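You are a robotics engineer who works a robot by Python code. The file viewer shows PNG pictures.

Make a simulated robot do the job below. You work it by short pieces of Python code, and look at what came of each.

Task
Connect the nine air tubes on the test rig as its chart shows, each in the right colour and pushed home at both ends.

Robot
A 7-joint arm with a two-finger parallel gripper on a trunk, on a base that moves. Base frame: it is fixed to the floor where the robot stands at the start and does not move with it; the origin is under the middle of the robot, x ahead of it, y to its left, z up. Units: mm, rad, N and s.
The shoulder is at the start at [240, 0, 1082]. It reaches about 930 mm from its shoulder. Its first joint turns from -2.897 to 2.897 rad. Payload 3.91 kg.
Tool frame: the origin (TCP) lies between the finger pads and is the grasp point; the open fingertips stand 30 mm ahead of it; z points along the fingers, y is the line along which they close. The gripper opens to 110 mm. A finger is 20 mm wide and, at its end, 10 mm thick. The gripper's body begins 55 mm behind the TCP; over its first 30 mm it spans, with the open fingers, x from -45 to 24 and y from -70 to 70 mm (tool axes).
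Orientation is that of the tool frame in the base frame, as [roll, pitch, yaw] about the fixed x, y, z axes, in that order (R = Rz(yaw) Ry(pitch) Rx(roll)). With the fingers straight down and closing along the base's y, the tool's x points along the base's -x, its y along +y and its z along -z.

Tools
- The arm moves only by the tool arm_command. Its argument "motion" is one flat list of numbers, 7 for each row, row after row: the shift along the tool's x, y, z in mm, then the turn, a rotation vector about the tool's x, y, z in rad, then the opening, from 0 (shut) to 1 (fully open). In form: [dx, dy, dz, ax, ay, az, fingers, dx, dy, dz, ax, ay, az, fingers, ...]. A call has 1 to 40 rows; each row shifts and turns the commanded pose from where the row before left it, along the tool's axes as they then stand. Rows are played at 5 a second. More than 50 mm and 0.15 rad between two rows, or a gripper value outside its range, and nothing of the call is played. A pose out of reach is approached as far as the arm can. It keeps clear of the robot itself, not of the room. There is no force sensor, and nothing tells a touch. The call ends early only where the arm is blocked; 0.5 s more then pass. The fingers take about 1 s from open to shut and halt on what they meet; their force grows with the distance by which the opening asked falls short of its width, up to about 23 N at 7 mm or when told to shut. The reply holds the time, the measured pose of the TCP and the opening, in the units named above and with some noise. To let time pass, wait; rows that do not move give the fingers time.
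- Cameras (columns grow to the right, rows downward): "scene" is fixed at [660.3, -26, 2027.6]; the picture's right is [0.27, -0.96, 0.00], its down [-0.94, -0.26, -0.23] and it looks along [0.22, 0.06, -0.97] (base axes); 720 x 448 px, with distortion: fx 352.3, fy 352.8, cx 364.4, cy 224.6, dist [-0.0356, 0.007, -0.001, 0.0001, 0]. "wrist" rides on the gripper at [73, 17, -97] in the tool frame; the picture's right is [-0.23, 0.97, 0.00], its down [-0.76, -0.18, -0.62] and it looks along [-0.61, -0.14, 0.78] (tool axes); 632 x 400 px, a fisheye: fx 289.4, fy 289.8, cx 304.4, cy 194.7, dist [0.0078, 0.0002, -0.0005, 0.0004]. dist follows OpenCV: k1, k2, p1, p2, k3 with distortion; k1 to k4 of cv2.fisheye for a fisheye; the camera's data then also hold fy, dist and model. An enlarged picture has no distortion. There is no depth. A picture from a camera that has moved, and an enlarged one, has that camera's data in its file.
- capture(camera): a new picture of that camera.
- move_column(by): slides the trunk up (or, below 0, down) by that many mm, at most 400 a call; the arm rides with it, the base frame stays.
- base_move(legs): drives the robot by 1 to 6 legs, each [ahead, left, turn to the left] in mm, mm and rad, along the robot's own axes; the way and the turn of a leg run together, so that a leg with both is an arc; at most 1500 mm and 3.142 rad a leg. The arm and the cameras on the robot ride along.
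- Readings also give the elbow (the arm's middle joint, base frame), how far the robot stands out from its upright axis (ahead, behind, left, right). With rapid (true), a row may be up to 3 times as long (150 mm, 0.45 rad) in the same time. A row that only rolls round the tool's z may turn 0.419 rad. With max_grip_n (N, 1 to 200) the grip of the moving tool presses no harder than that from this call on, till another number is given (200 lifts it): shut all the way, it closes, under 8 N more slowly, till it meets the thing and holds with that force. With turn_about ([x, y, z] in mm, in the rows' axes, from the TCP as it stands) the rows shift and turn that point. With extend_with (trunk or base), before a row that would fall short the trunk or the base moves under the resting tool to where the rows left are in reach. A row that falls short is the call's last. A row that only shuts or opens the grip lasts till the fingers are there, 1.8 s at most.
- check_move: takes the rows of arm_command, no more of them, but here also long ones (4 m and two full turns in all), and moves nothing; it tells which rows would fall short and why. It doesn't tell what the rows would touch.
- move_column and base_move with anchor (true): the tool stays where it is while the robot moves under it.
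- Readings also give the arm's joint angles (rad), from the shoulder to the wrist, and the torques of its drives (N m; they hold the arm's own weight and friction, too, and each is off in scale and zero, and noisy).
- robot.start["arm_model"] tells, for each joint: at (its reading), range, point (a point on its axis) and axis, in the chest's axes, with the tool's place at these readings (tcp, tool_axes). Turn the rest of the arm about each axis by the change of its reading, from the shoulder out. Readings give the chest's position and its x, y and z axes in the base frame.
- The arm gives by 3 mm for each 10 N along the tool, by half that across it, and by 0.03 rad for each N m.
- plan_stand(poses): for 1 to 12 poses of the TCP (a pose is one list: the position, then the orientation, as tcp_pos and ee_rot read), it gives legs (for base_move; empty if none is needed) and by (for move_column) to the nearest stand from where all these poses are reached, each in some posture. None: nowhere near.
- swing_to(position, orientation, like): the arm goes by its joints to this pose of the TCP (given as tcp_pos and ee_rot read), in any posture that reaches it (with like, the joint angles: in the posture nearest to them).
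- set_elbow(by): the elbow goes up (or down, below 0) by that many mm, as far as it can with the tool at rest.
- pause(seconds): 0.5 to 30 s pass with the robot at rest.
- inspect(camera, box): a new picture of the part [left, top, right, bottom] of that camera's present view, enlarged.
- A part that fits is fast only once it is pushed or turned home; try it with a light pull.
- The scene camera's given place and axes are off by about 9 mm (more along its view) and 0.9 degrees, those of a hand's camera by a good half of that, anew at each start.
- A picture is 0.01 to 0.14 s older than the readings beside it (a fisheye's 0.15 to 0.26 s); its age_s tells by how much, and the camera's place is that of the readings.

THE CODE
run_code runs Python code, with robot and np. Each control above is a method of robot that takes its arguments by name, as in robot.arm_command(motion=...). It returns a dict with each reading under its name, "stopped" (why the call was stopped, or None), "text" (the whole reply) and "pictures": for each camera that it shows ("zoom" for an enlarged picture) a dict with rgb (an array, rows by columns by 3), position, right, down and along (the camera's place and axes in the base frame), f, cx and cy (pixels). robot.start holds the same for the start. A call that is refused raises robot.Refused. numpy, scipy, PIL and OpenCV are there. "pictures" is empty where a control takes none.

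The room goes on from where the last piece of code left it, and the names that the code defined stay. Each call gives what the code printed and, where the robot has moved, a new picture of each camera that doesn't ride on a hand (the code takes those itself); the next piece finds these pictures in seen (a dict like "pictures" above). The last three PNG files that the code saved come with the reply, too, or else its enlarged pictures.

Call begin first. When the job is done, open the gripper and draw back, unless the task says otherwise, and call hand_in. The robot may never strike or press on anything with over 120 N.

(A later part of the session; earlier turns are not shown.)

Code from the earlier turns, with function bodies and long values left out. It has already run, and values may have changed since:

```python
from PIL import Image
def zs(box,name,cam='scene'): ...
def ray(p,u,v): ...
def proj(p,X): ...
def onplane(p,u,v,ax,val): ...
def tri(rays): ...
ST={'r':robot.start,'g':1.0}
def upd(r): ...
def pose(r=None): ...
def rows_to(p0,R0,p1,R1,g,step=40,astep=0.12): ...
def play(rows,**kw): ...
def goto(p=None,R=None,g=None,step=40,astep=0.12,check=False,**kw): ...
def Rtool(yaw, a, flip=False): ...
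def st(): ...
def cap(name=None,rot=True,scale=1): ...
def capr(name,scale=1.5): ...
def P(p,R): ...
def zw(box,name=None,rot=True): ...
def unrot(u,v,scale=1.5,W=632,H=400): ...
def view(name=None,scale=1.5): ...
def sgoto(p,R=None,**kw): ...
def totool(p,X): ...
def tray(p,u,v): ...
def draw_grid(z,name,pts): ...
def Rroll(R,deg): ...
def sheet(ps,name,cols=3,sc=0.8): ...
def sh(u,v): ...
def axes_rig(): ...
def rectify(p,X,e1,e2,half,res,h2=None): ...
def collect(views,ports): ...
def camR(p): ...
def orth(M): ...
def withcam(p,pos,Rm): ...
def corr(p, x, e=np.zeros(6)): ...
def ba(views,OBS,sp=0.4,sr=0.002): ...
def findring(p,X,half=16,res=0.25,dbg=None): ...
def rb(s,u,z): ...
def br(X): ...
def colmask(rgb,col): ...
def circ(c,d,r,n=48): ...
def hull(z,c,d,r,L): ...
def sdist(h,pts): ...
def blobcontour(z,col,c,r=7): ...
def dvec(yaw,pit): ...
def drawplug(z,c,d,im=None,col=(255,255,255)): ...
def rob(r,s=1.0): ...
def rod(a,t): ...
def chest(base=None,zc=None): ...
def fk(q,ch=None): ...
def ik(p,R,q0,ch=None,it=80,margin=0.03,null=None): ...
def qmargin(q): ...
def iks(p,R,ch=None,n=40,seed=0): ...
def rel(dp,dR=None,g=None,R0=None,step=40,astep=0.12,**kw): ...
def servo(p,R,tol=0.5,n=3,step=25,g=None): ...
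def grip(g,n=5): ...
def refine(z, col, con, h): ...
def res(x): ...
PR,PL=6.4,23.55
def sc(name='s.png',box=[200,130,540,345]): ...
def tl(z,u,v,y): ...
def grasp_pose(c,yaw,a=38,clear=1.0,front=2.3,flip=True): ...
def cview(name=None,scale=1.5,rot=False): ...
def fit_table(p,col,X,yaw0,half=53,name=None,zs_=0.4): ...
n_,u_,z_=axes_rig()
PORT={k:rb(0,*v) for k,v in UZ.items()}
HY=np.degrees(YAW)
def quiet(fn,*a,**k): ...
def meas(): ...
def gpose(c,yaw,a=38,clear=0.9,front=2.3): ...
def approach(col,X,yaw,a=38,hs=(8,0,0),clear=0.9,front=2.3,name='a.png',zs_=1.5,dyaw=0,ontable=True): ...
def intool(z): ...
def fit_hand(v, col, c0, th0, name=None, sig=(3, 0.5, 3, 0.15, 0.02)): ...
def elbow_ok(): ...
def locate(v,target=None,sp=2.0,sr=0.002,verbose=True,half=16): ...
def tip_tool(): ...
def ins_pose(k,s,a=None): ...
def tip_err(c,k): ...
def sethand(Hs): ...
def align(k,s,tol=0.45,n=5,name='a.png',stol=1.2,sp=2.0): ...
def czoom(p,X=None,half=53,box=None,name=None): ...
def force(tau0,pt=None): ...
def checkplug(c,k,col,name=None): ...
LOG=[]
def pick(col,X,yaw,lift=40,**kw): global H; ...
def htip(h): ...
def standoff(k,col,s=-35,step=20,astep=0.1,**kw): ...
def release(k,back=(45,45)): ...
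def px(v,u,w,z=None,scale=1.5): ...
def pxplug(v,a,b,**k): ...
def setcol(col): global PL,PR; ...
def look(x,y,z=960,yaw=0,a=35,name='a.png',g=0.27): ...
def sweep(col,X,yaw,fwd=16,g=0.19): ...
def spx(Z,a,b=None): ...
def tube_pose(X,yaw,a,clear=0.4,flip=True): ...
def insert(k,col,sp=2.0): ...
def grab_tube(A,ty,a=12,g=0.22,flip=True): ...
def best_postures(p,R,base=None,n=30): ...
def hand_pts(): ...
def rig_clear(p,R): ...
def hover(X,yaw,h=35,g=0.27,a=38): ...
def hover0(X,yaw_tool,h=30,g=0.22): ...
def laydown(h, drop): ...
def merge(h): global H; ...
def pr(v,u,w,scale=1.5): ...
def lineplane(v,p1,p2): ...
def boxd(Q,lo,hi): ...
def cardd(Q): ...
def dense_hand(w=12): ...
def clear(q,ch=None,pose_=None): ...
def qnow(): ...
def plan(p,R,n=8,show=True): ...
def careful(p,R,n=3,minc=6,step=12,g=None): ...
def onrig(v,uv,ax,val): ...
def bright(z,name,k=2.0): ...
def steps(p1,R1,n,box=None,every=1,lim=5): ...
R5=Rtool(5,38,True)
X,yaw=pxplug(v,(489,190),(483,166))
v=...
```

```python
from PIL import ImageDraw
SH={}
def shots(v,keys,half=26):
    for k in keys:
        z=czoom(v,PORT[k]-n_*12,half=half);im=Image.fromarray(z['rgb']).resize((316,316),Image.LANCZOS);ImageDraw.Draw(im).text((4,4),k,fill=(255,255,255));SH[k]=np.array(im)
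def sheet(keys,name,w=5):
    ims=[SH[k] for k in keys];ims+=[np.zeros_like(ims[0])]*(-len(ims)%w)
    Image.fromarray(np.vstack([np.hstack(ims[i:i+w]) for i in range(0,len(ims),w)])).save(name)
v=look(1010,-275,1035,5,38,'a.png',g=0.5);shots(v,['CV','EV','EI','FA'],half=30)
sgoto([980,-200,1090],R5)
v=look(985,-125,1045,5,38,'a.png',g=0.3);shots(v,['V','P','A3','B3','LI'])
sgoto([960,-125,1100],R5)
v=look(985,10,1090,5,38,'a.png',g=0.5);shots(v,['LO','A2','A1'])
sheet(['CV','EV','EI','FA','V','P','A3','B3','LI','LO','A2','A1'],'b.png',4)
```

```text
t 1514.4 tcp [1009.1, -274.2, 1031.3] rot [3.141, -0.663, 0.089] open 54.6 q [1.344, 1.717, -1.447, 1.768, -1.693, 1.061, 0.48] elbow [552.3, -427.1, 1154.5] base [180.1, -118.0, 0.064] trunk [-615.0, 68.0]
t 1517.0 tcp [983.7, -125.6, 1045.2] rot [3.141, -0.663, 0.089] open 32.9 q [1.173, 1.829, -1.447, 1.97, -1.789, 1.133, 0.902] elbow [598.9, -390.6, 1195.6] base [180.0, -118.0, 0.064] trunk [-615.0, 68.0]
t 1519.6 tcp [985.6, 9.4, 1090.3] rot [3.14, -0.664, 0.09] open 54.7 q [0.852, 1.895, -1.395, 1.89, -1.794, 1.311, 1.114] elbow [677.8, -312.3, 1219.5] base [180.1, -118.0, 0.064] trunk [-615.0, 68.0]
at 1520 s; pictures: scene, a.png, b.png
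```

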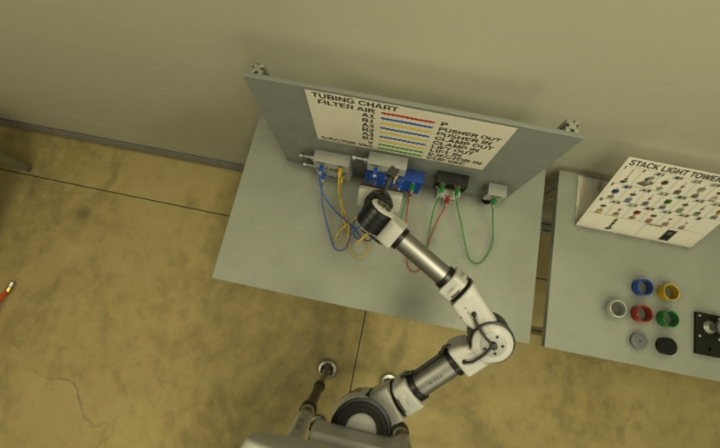

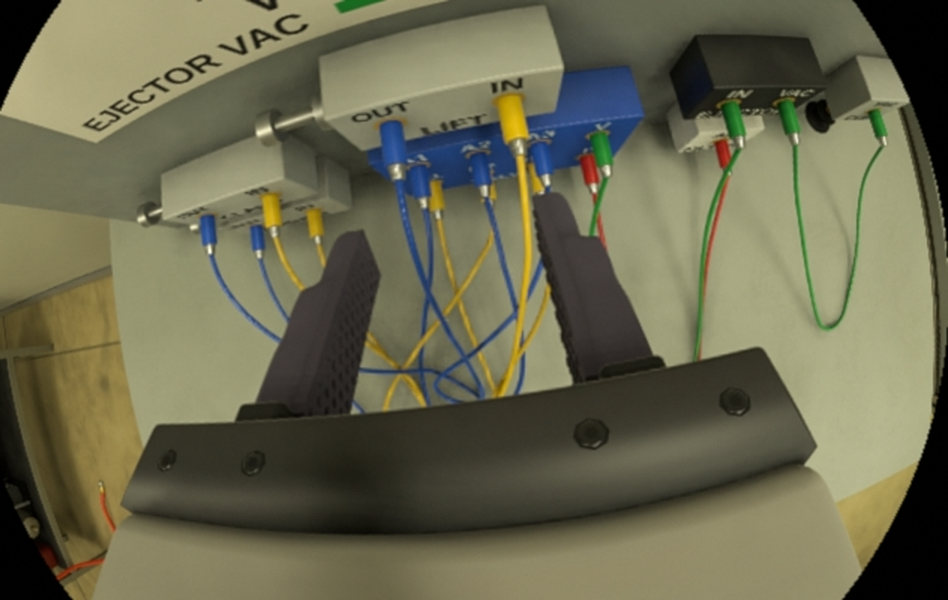

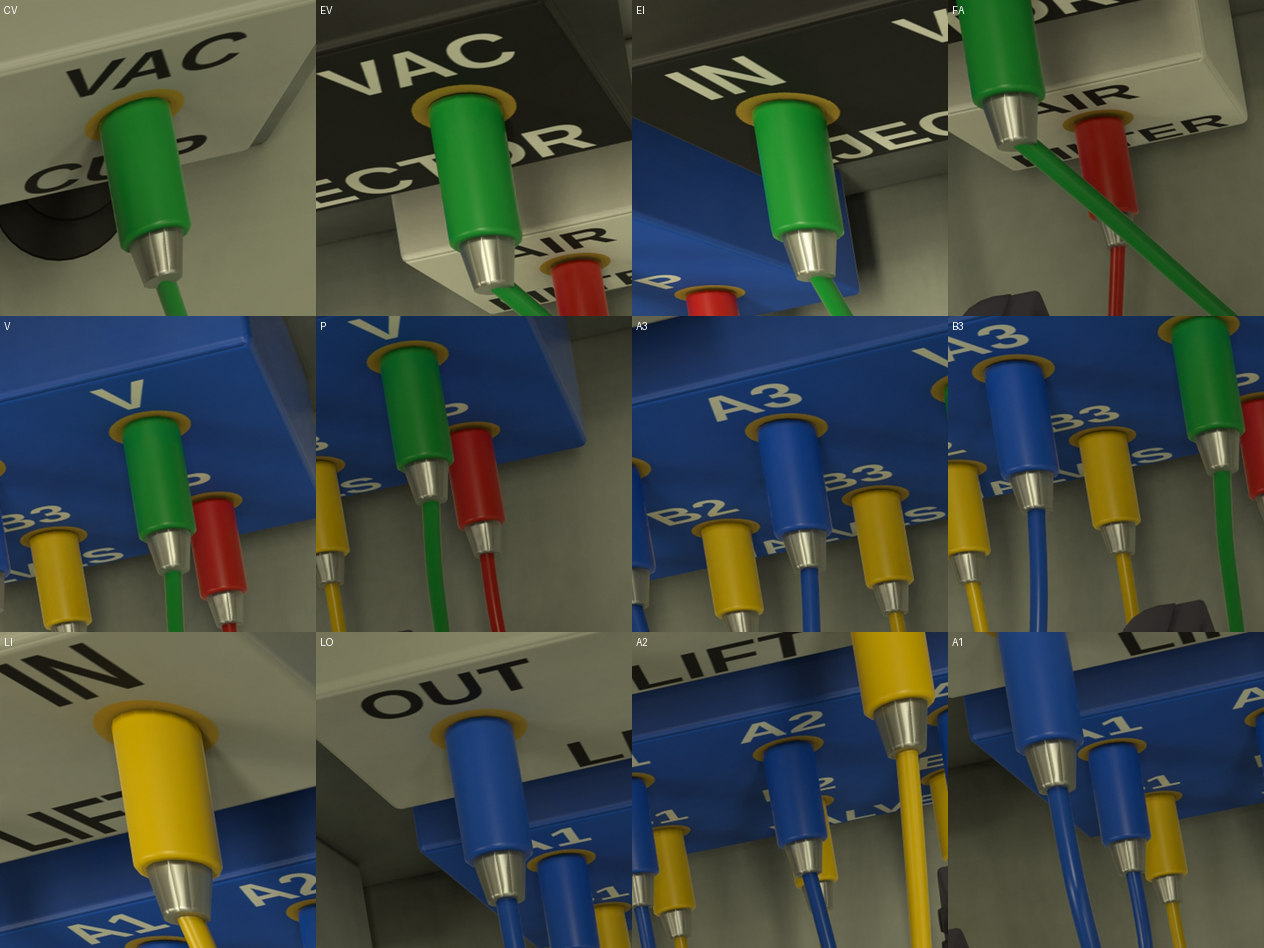

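```python
sgoto([960,120,1095],R5,g=0.3)
v=look(975,120,1030,5,38,'a.png',g=0.3);shots(v,['B1','B2','CI','PI'])
v=look(975,215,1010,5,38,'a.png',g=0.3);shots(v,['CO','PO'])
sheet(['B1','B2','CI','PI','CO','PO'],'b.png',3)
Zc=zs([295,80,525,185],'c.png')
```

```text
t 1522.1 tcp [975.2, 122.5, 1032.1] rot [-3.139, -0.661, 0.081] open 32.5 q [0.562, 1.819, -1.518, 1.848, -1.96, 1.374, 1.346] elbow [743.0, -231.0, 1193.9] base [180.1, -118.0, 0.064] trunk [-615.0, 68.0]
t 1523.7 tcp [976.1, 213.2, 1009.2] rot [-3.141, -0.66, 0.091] open 32.5 q [0.311, 1.791, -1.59, 1.686, -2.009, 1.396, 1.415] elbow [764.2, -149.2, 1178.0] base [180.0, -118.0, 0.064] trunk [-615.0, 68.0]
at 1524 s; pictures: scene, a.png, b.png, c.png
```

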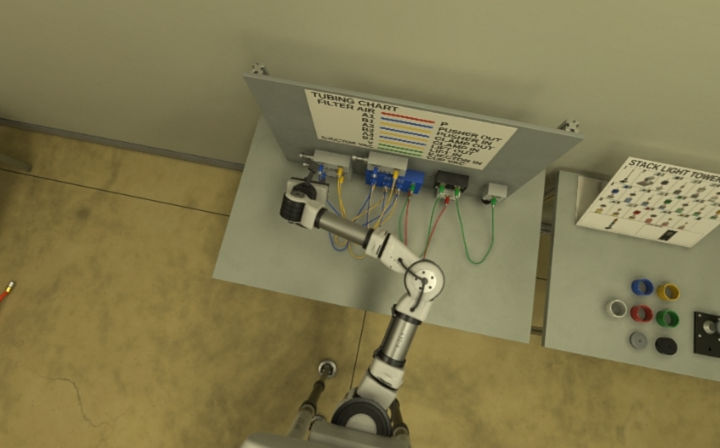

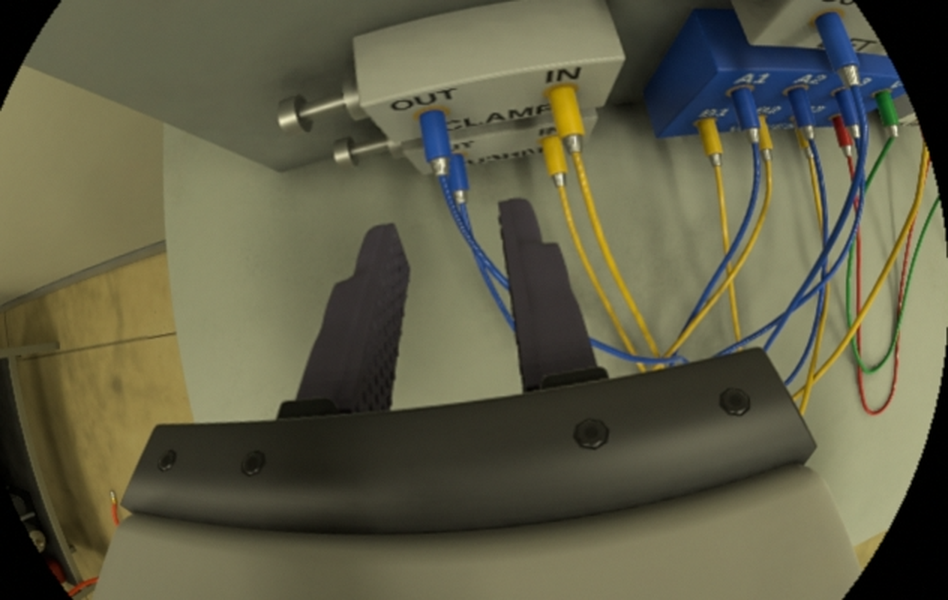

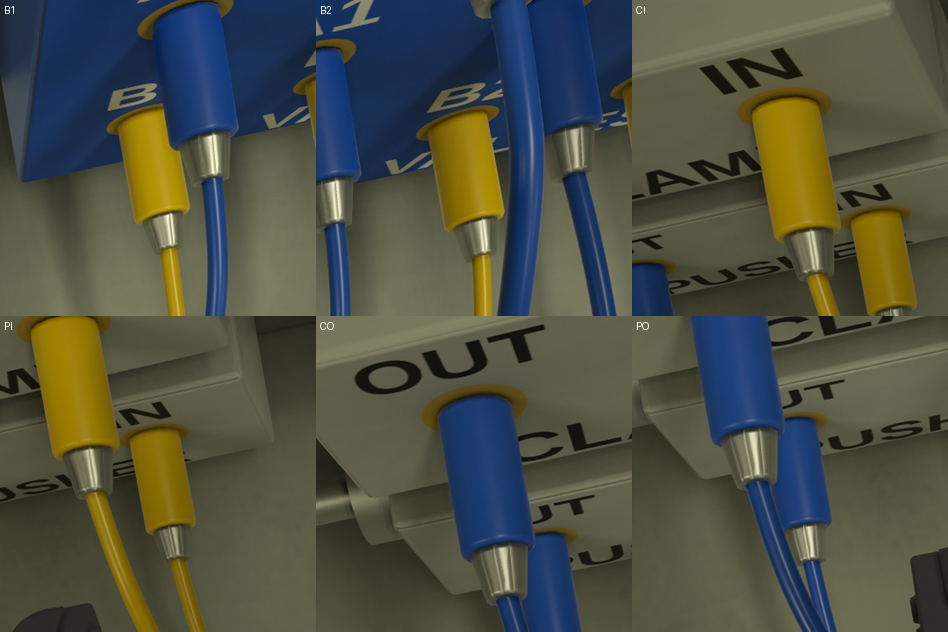

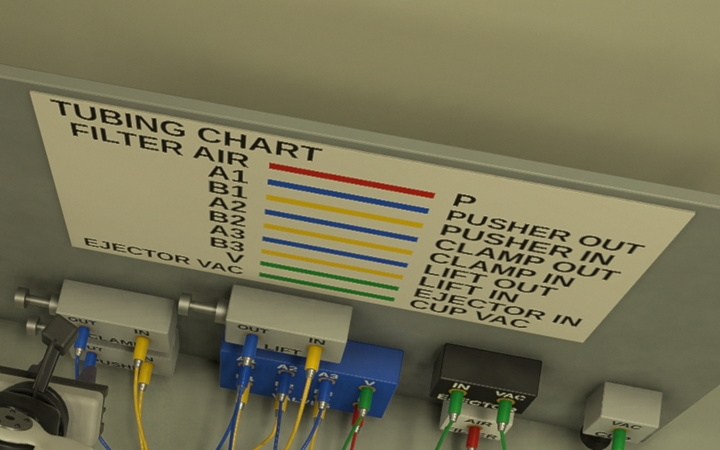

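```python
setcol('b')
Xc=PORT['CO']-n_*(PL/2);gp,gR=gpose(Xc,HY,38,0.9,4.3);print(Xc,gp,rig_clear(gp,gR))
sgoto(gp-n_*10+[0,0,30],gR,g=0.24,step=15);sgoto(gp-n_*2+[0,0,14],gR,g=0.24,step=8);upd(robot.pause(seconds=0.5));st()
v=cview('a.png');ff=fit_table(v,'b',Xc,HY,zs_=1.5,name='b.png')
```

```text
[1051.036  227.145  931.386] [1032.207  226.167  955.583] 4.3
t 1526.5 tcp [1028.9, 223.7, 968.0] rot [-3.141, -0.67, 0.082] open 26.4 q [0.234, 1.714, -1.656, 1.484, -2.068, 1.299, 1.337] elbow [772.5, -126.6, 1150.8] base [180.1, -118.0, 0.064] trunk [-615.0, 68.0]
plug [1049.769  226.441  930.537] yaw 5.3 pitch 1.8 med 0.49 n 498/805
at 1526 s; pictures: scene, a.png, b.png
```

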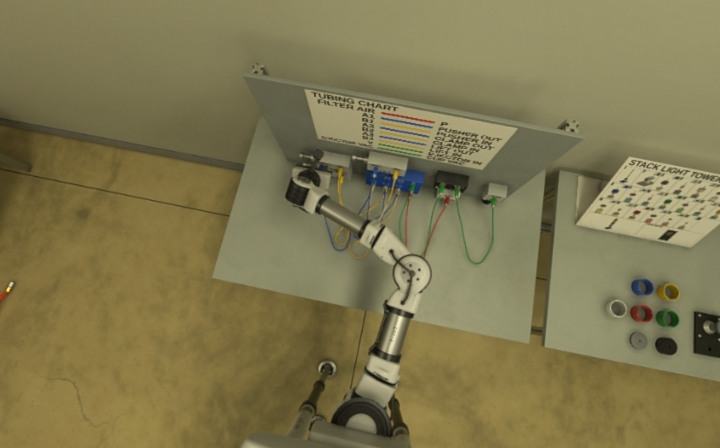

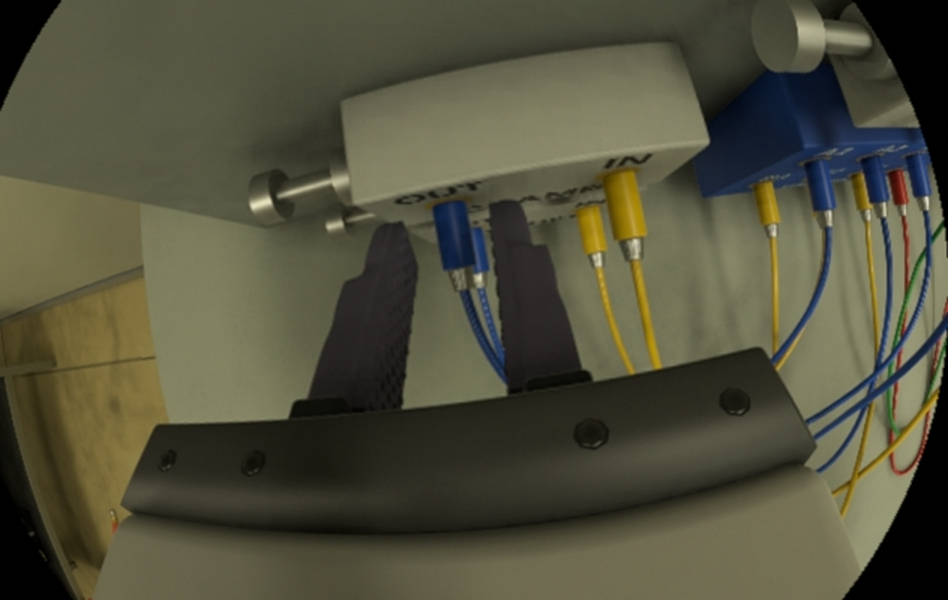

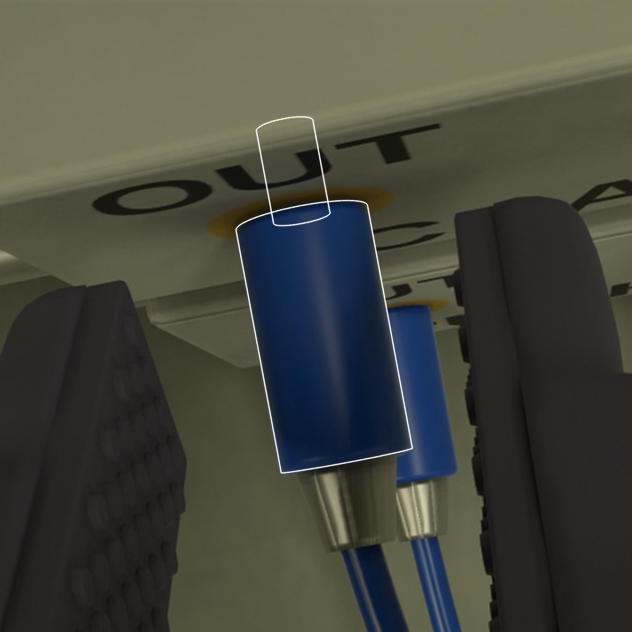

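```python
gp,gR=gpose(ff[0],HY,38,0.4,4.0)
rel(gp-v['tcp'],R0=v['R'],step=5);upd(robot.pause(seconds=0.5))
v=cview();ff=fit_table(v,'b',ff[0],HY,zs_=1.5);gp,gR=gpose(ff[0],HY,38,0.4,4.0);e=gp-v['tcp'];print(e)
if np.linalg.norm(e)>0.9: rel(e,R0=v['R'],step=3);upd(robot.pause(seconds=0.5))
R0=v['R'];tau0=np.array(ST['r']['joint torques']);grip(0,3);ims=[]
for d in (0,5,-5,-4.5,4.5):
    if d: rel(n_*d,R0=R0,step=2)
    upd(robot.pause(seconds=0.5));print(d,force(tau0),ST['r']['tcp_pos'])
    if d in(5,-4.5): ims.append(czoom(cview(),PORT['CO']-n_*10)['rgb'][100:550,100:550])
Image.fromarray(np.hstack(ims)).save('a.png')
ST['R0']=R0;v=release('CO')
```

```text
plug [1049.529  226.174  929.917] yaw 5.5 pitch 0.8 med 0.31 n 603/675
[ 0.468  0.384 -1.24 ]
opening 11.3
0 [0.553 1.208 0.397] [1030.5, 226.1, 952.8]
5 [11.77   2.865  0.759] [1032.1, 226.6, 954.0]
-5 [0.349 0.716 0.367] [1031.8, 226.4, 953.6]
-4.5 [-9.413 -1.142 -0.099] [1032.2, 226.2, 952.9]
4.5 [ 0.181  0.244 -0.378] [1032.4, 226.3, 953.2]
opening 24.4
at 1540 s; pictures: scene, a.png, b.png, c.png
```

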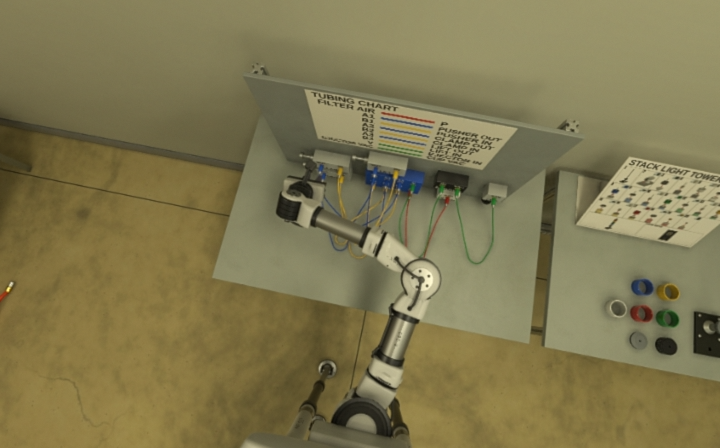

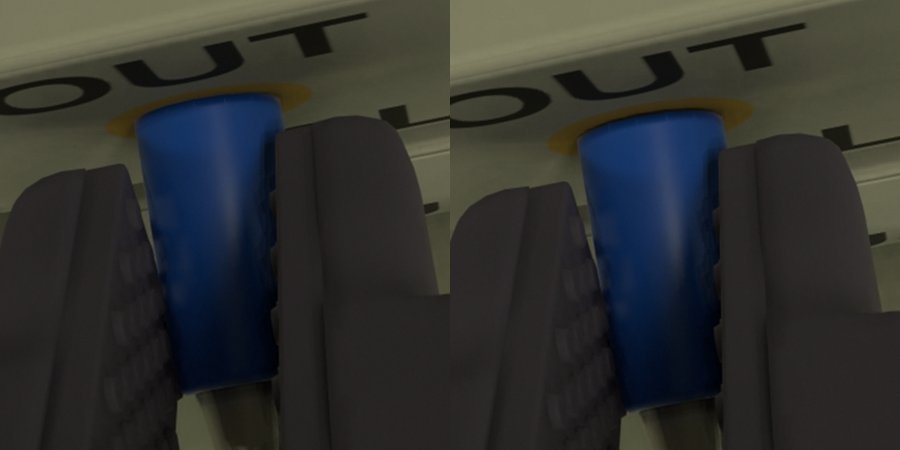

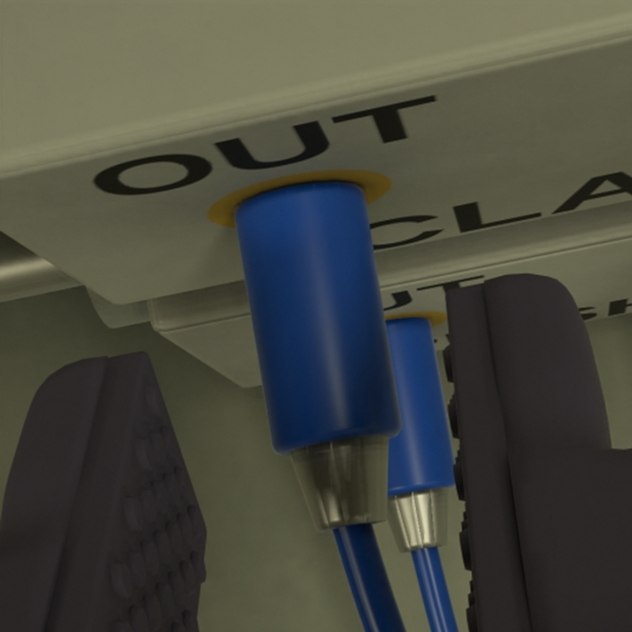

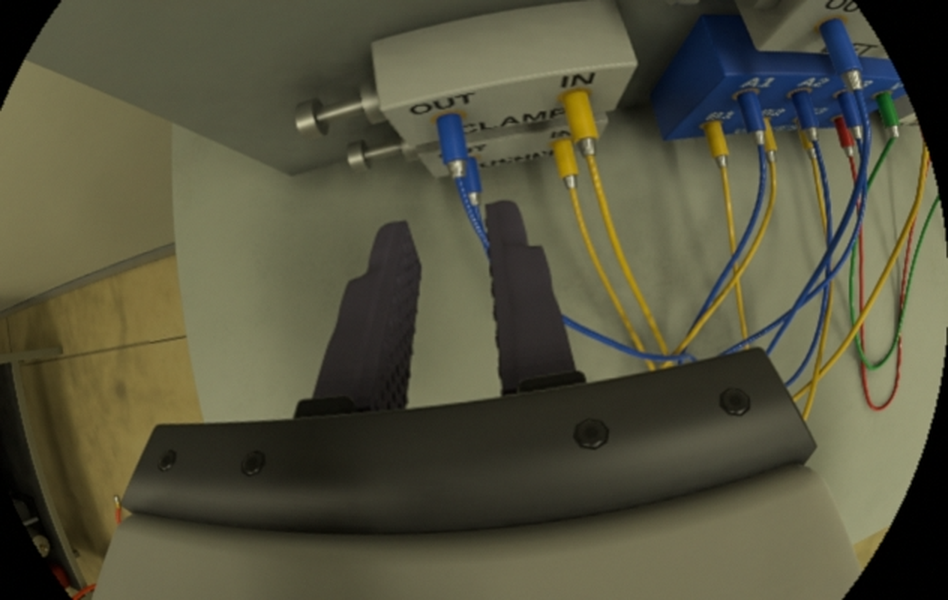

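```python
sgoto([920,180,1120],Rtool(5,30,True),g=0.22)
grip(1.0,3)
upd(robot.base_move(legs=[[-260,0,0]]));upd(robot.pause(seconds=3));st()
Z=zs([295,140,525,290],'a.png')
Z=zs([305,150,425,270],'b.png')
```

```text
opening 110.0
t 1547.9 tcp [663.1, 160.2, 1120.0] rot [3.14, -0.521, 0.089] open 110.0 q [0.401, 1.923, -1.356, 1.724, -1.696, 1.597, 1.316] elbow [485.9, -196.6, 1231.4] base [-83.8, -128.1, 0.059] trunk [-616.0, 66.0]
at 1548 s; pictures: scene, a.png, b.png
```

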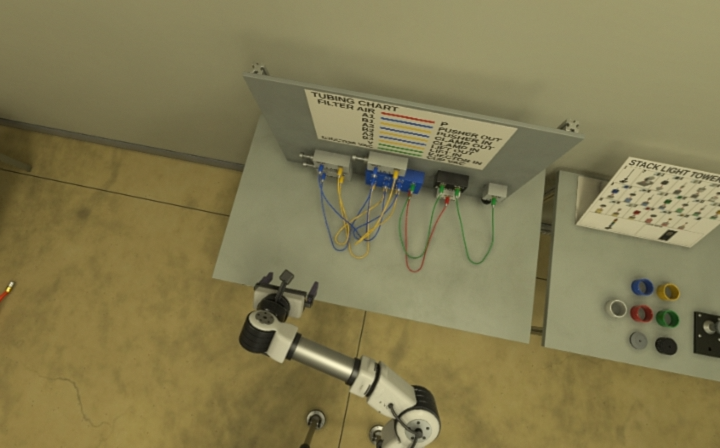

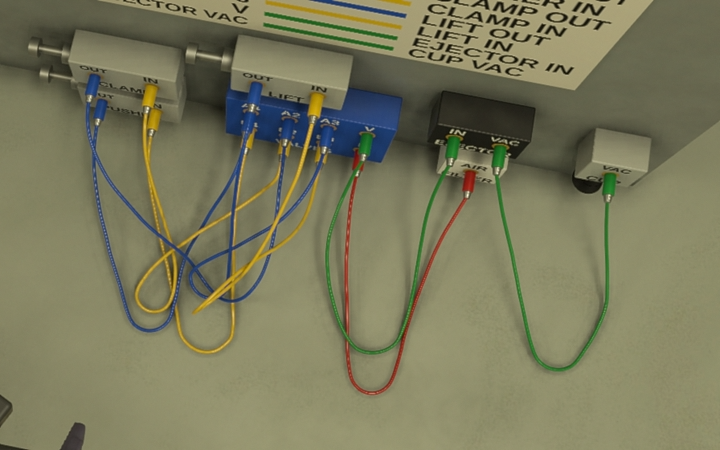

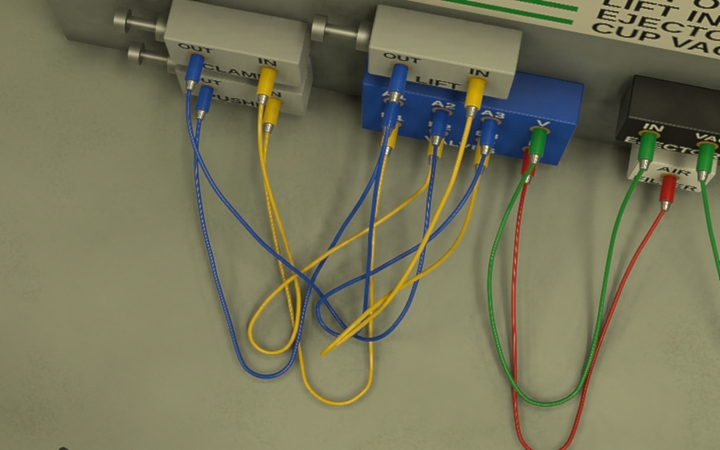

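Request:
hand_in()

```text
Handed in.
```

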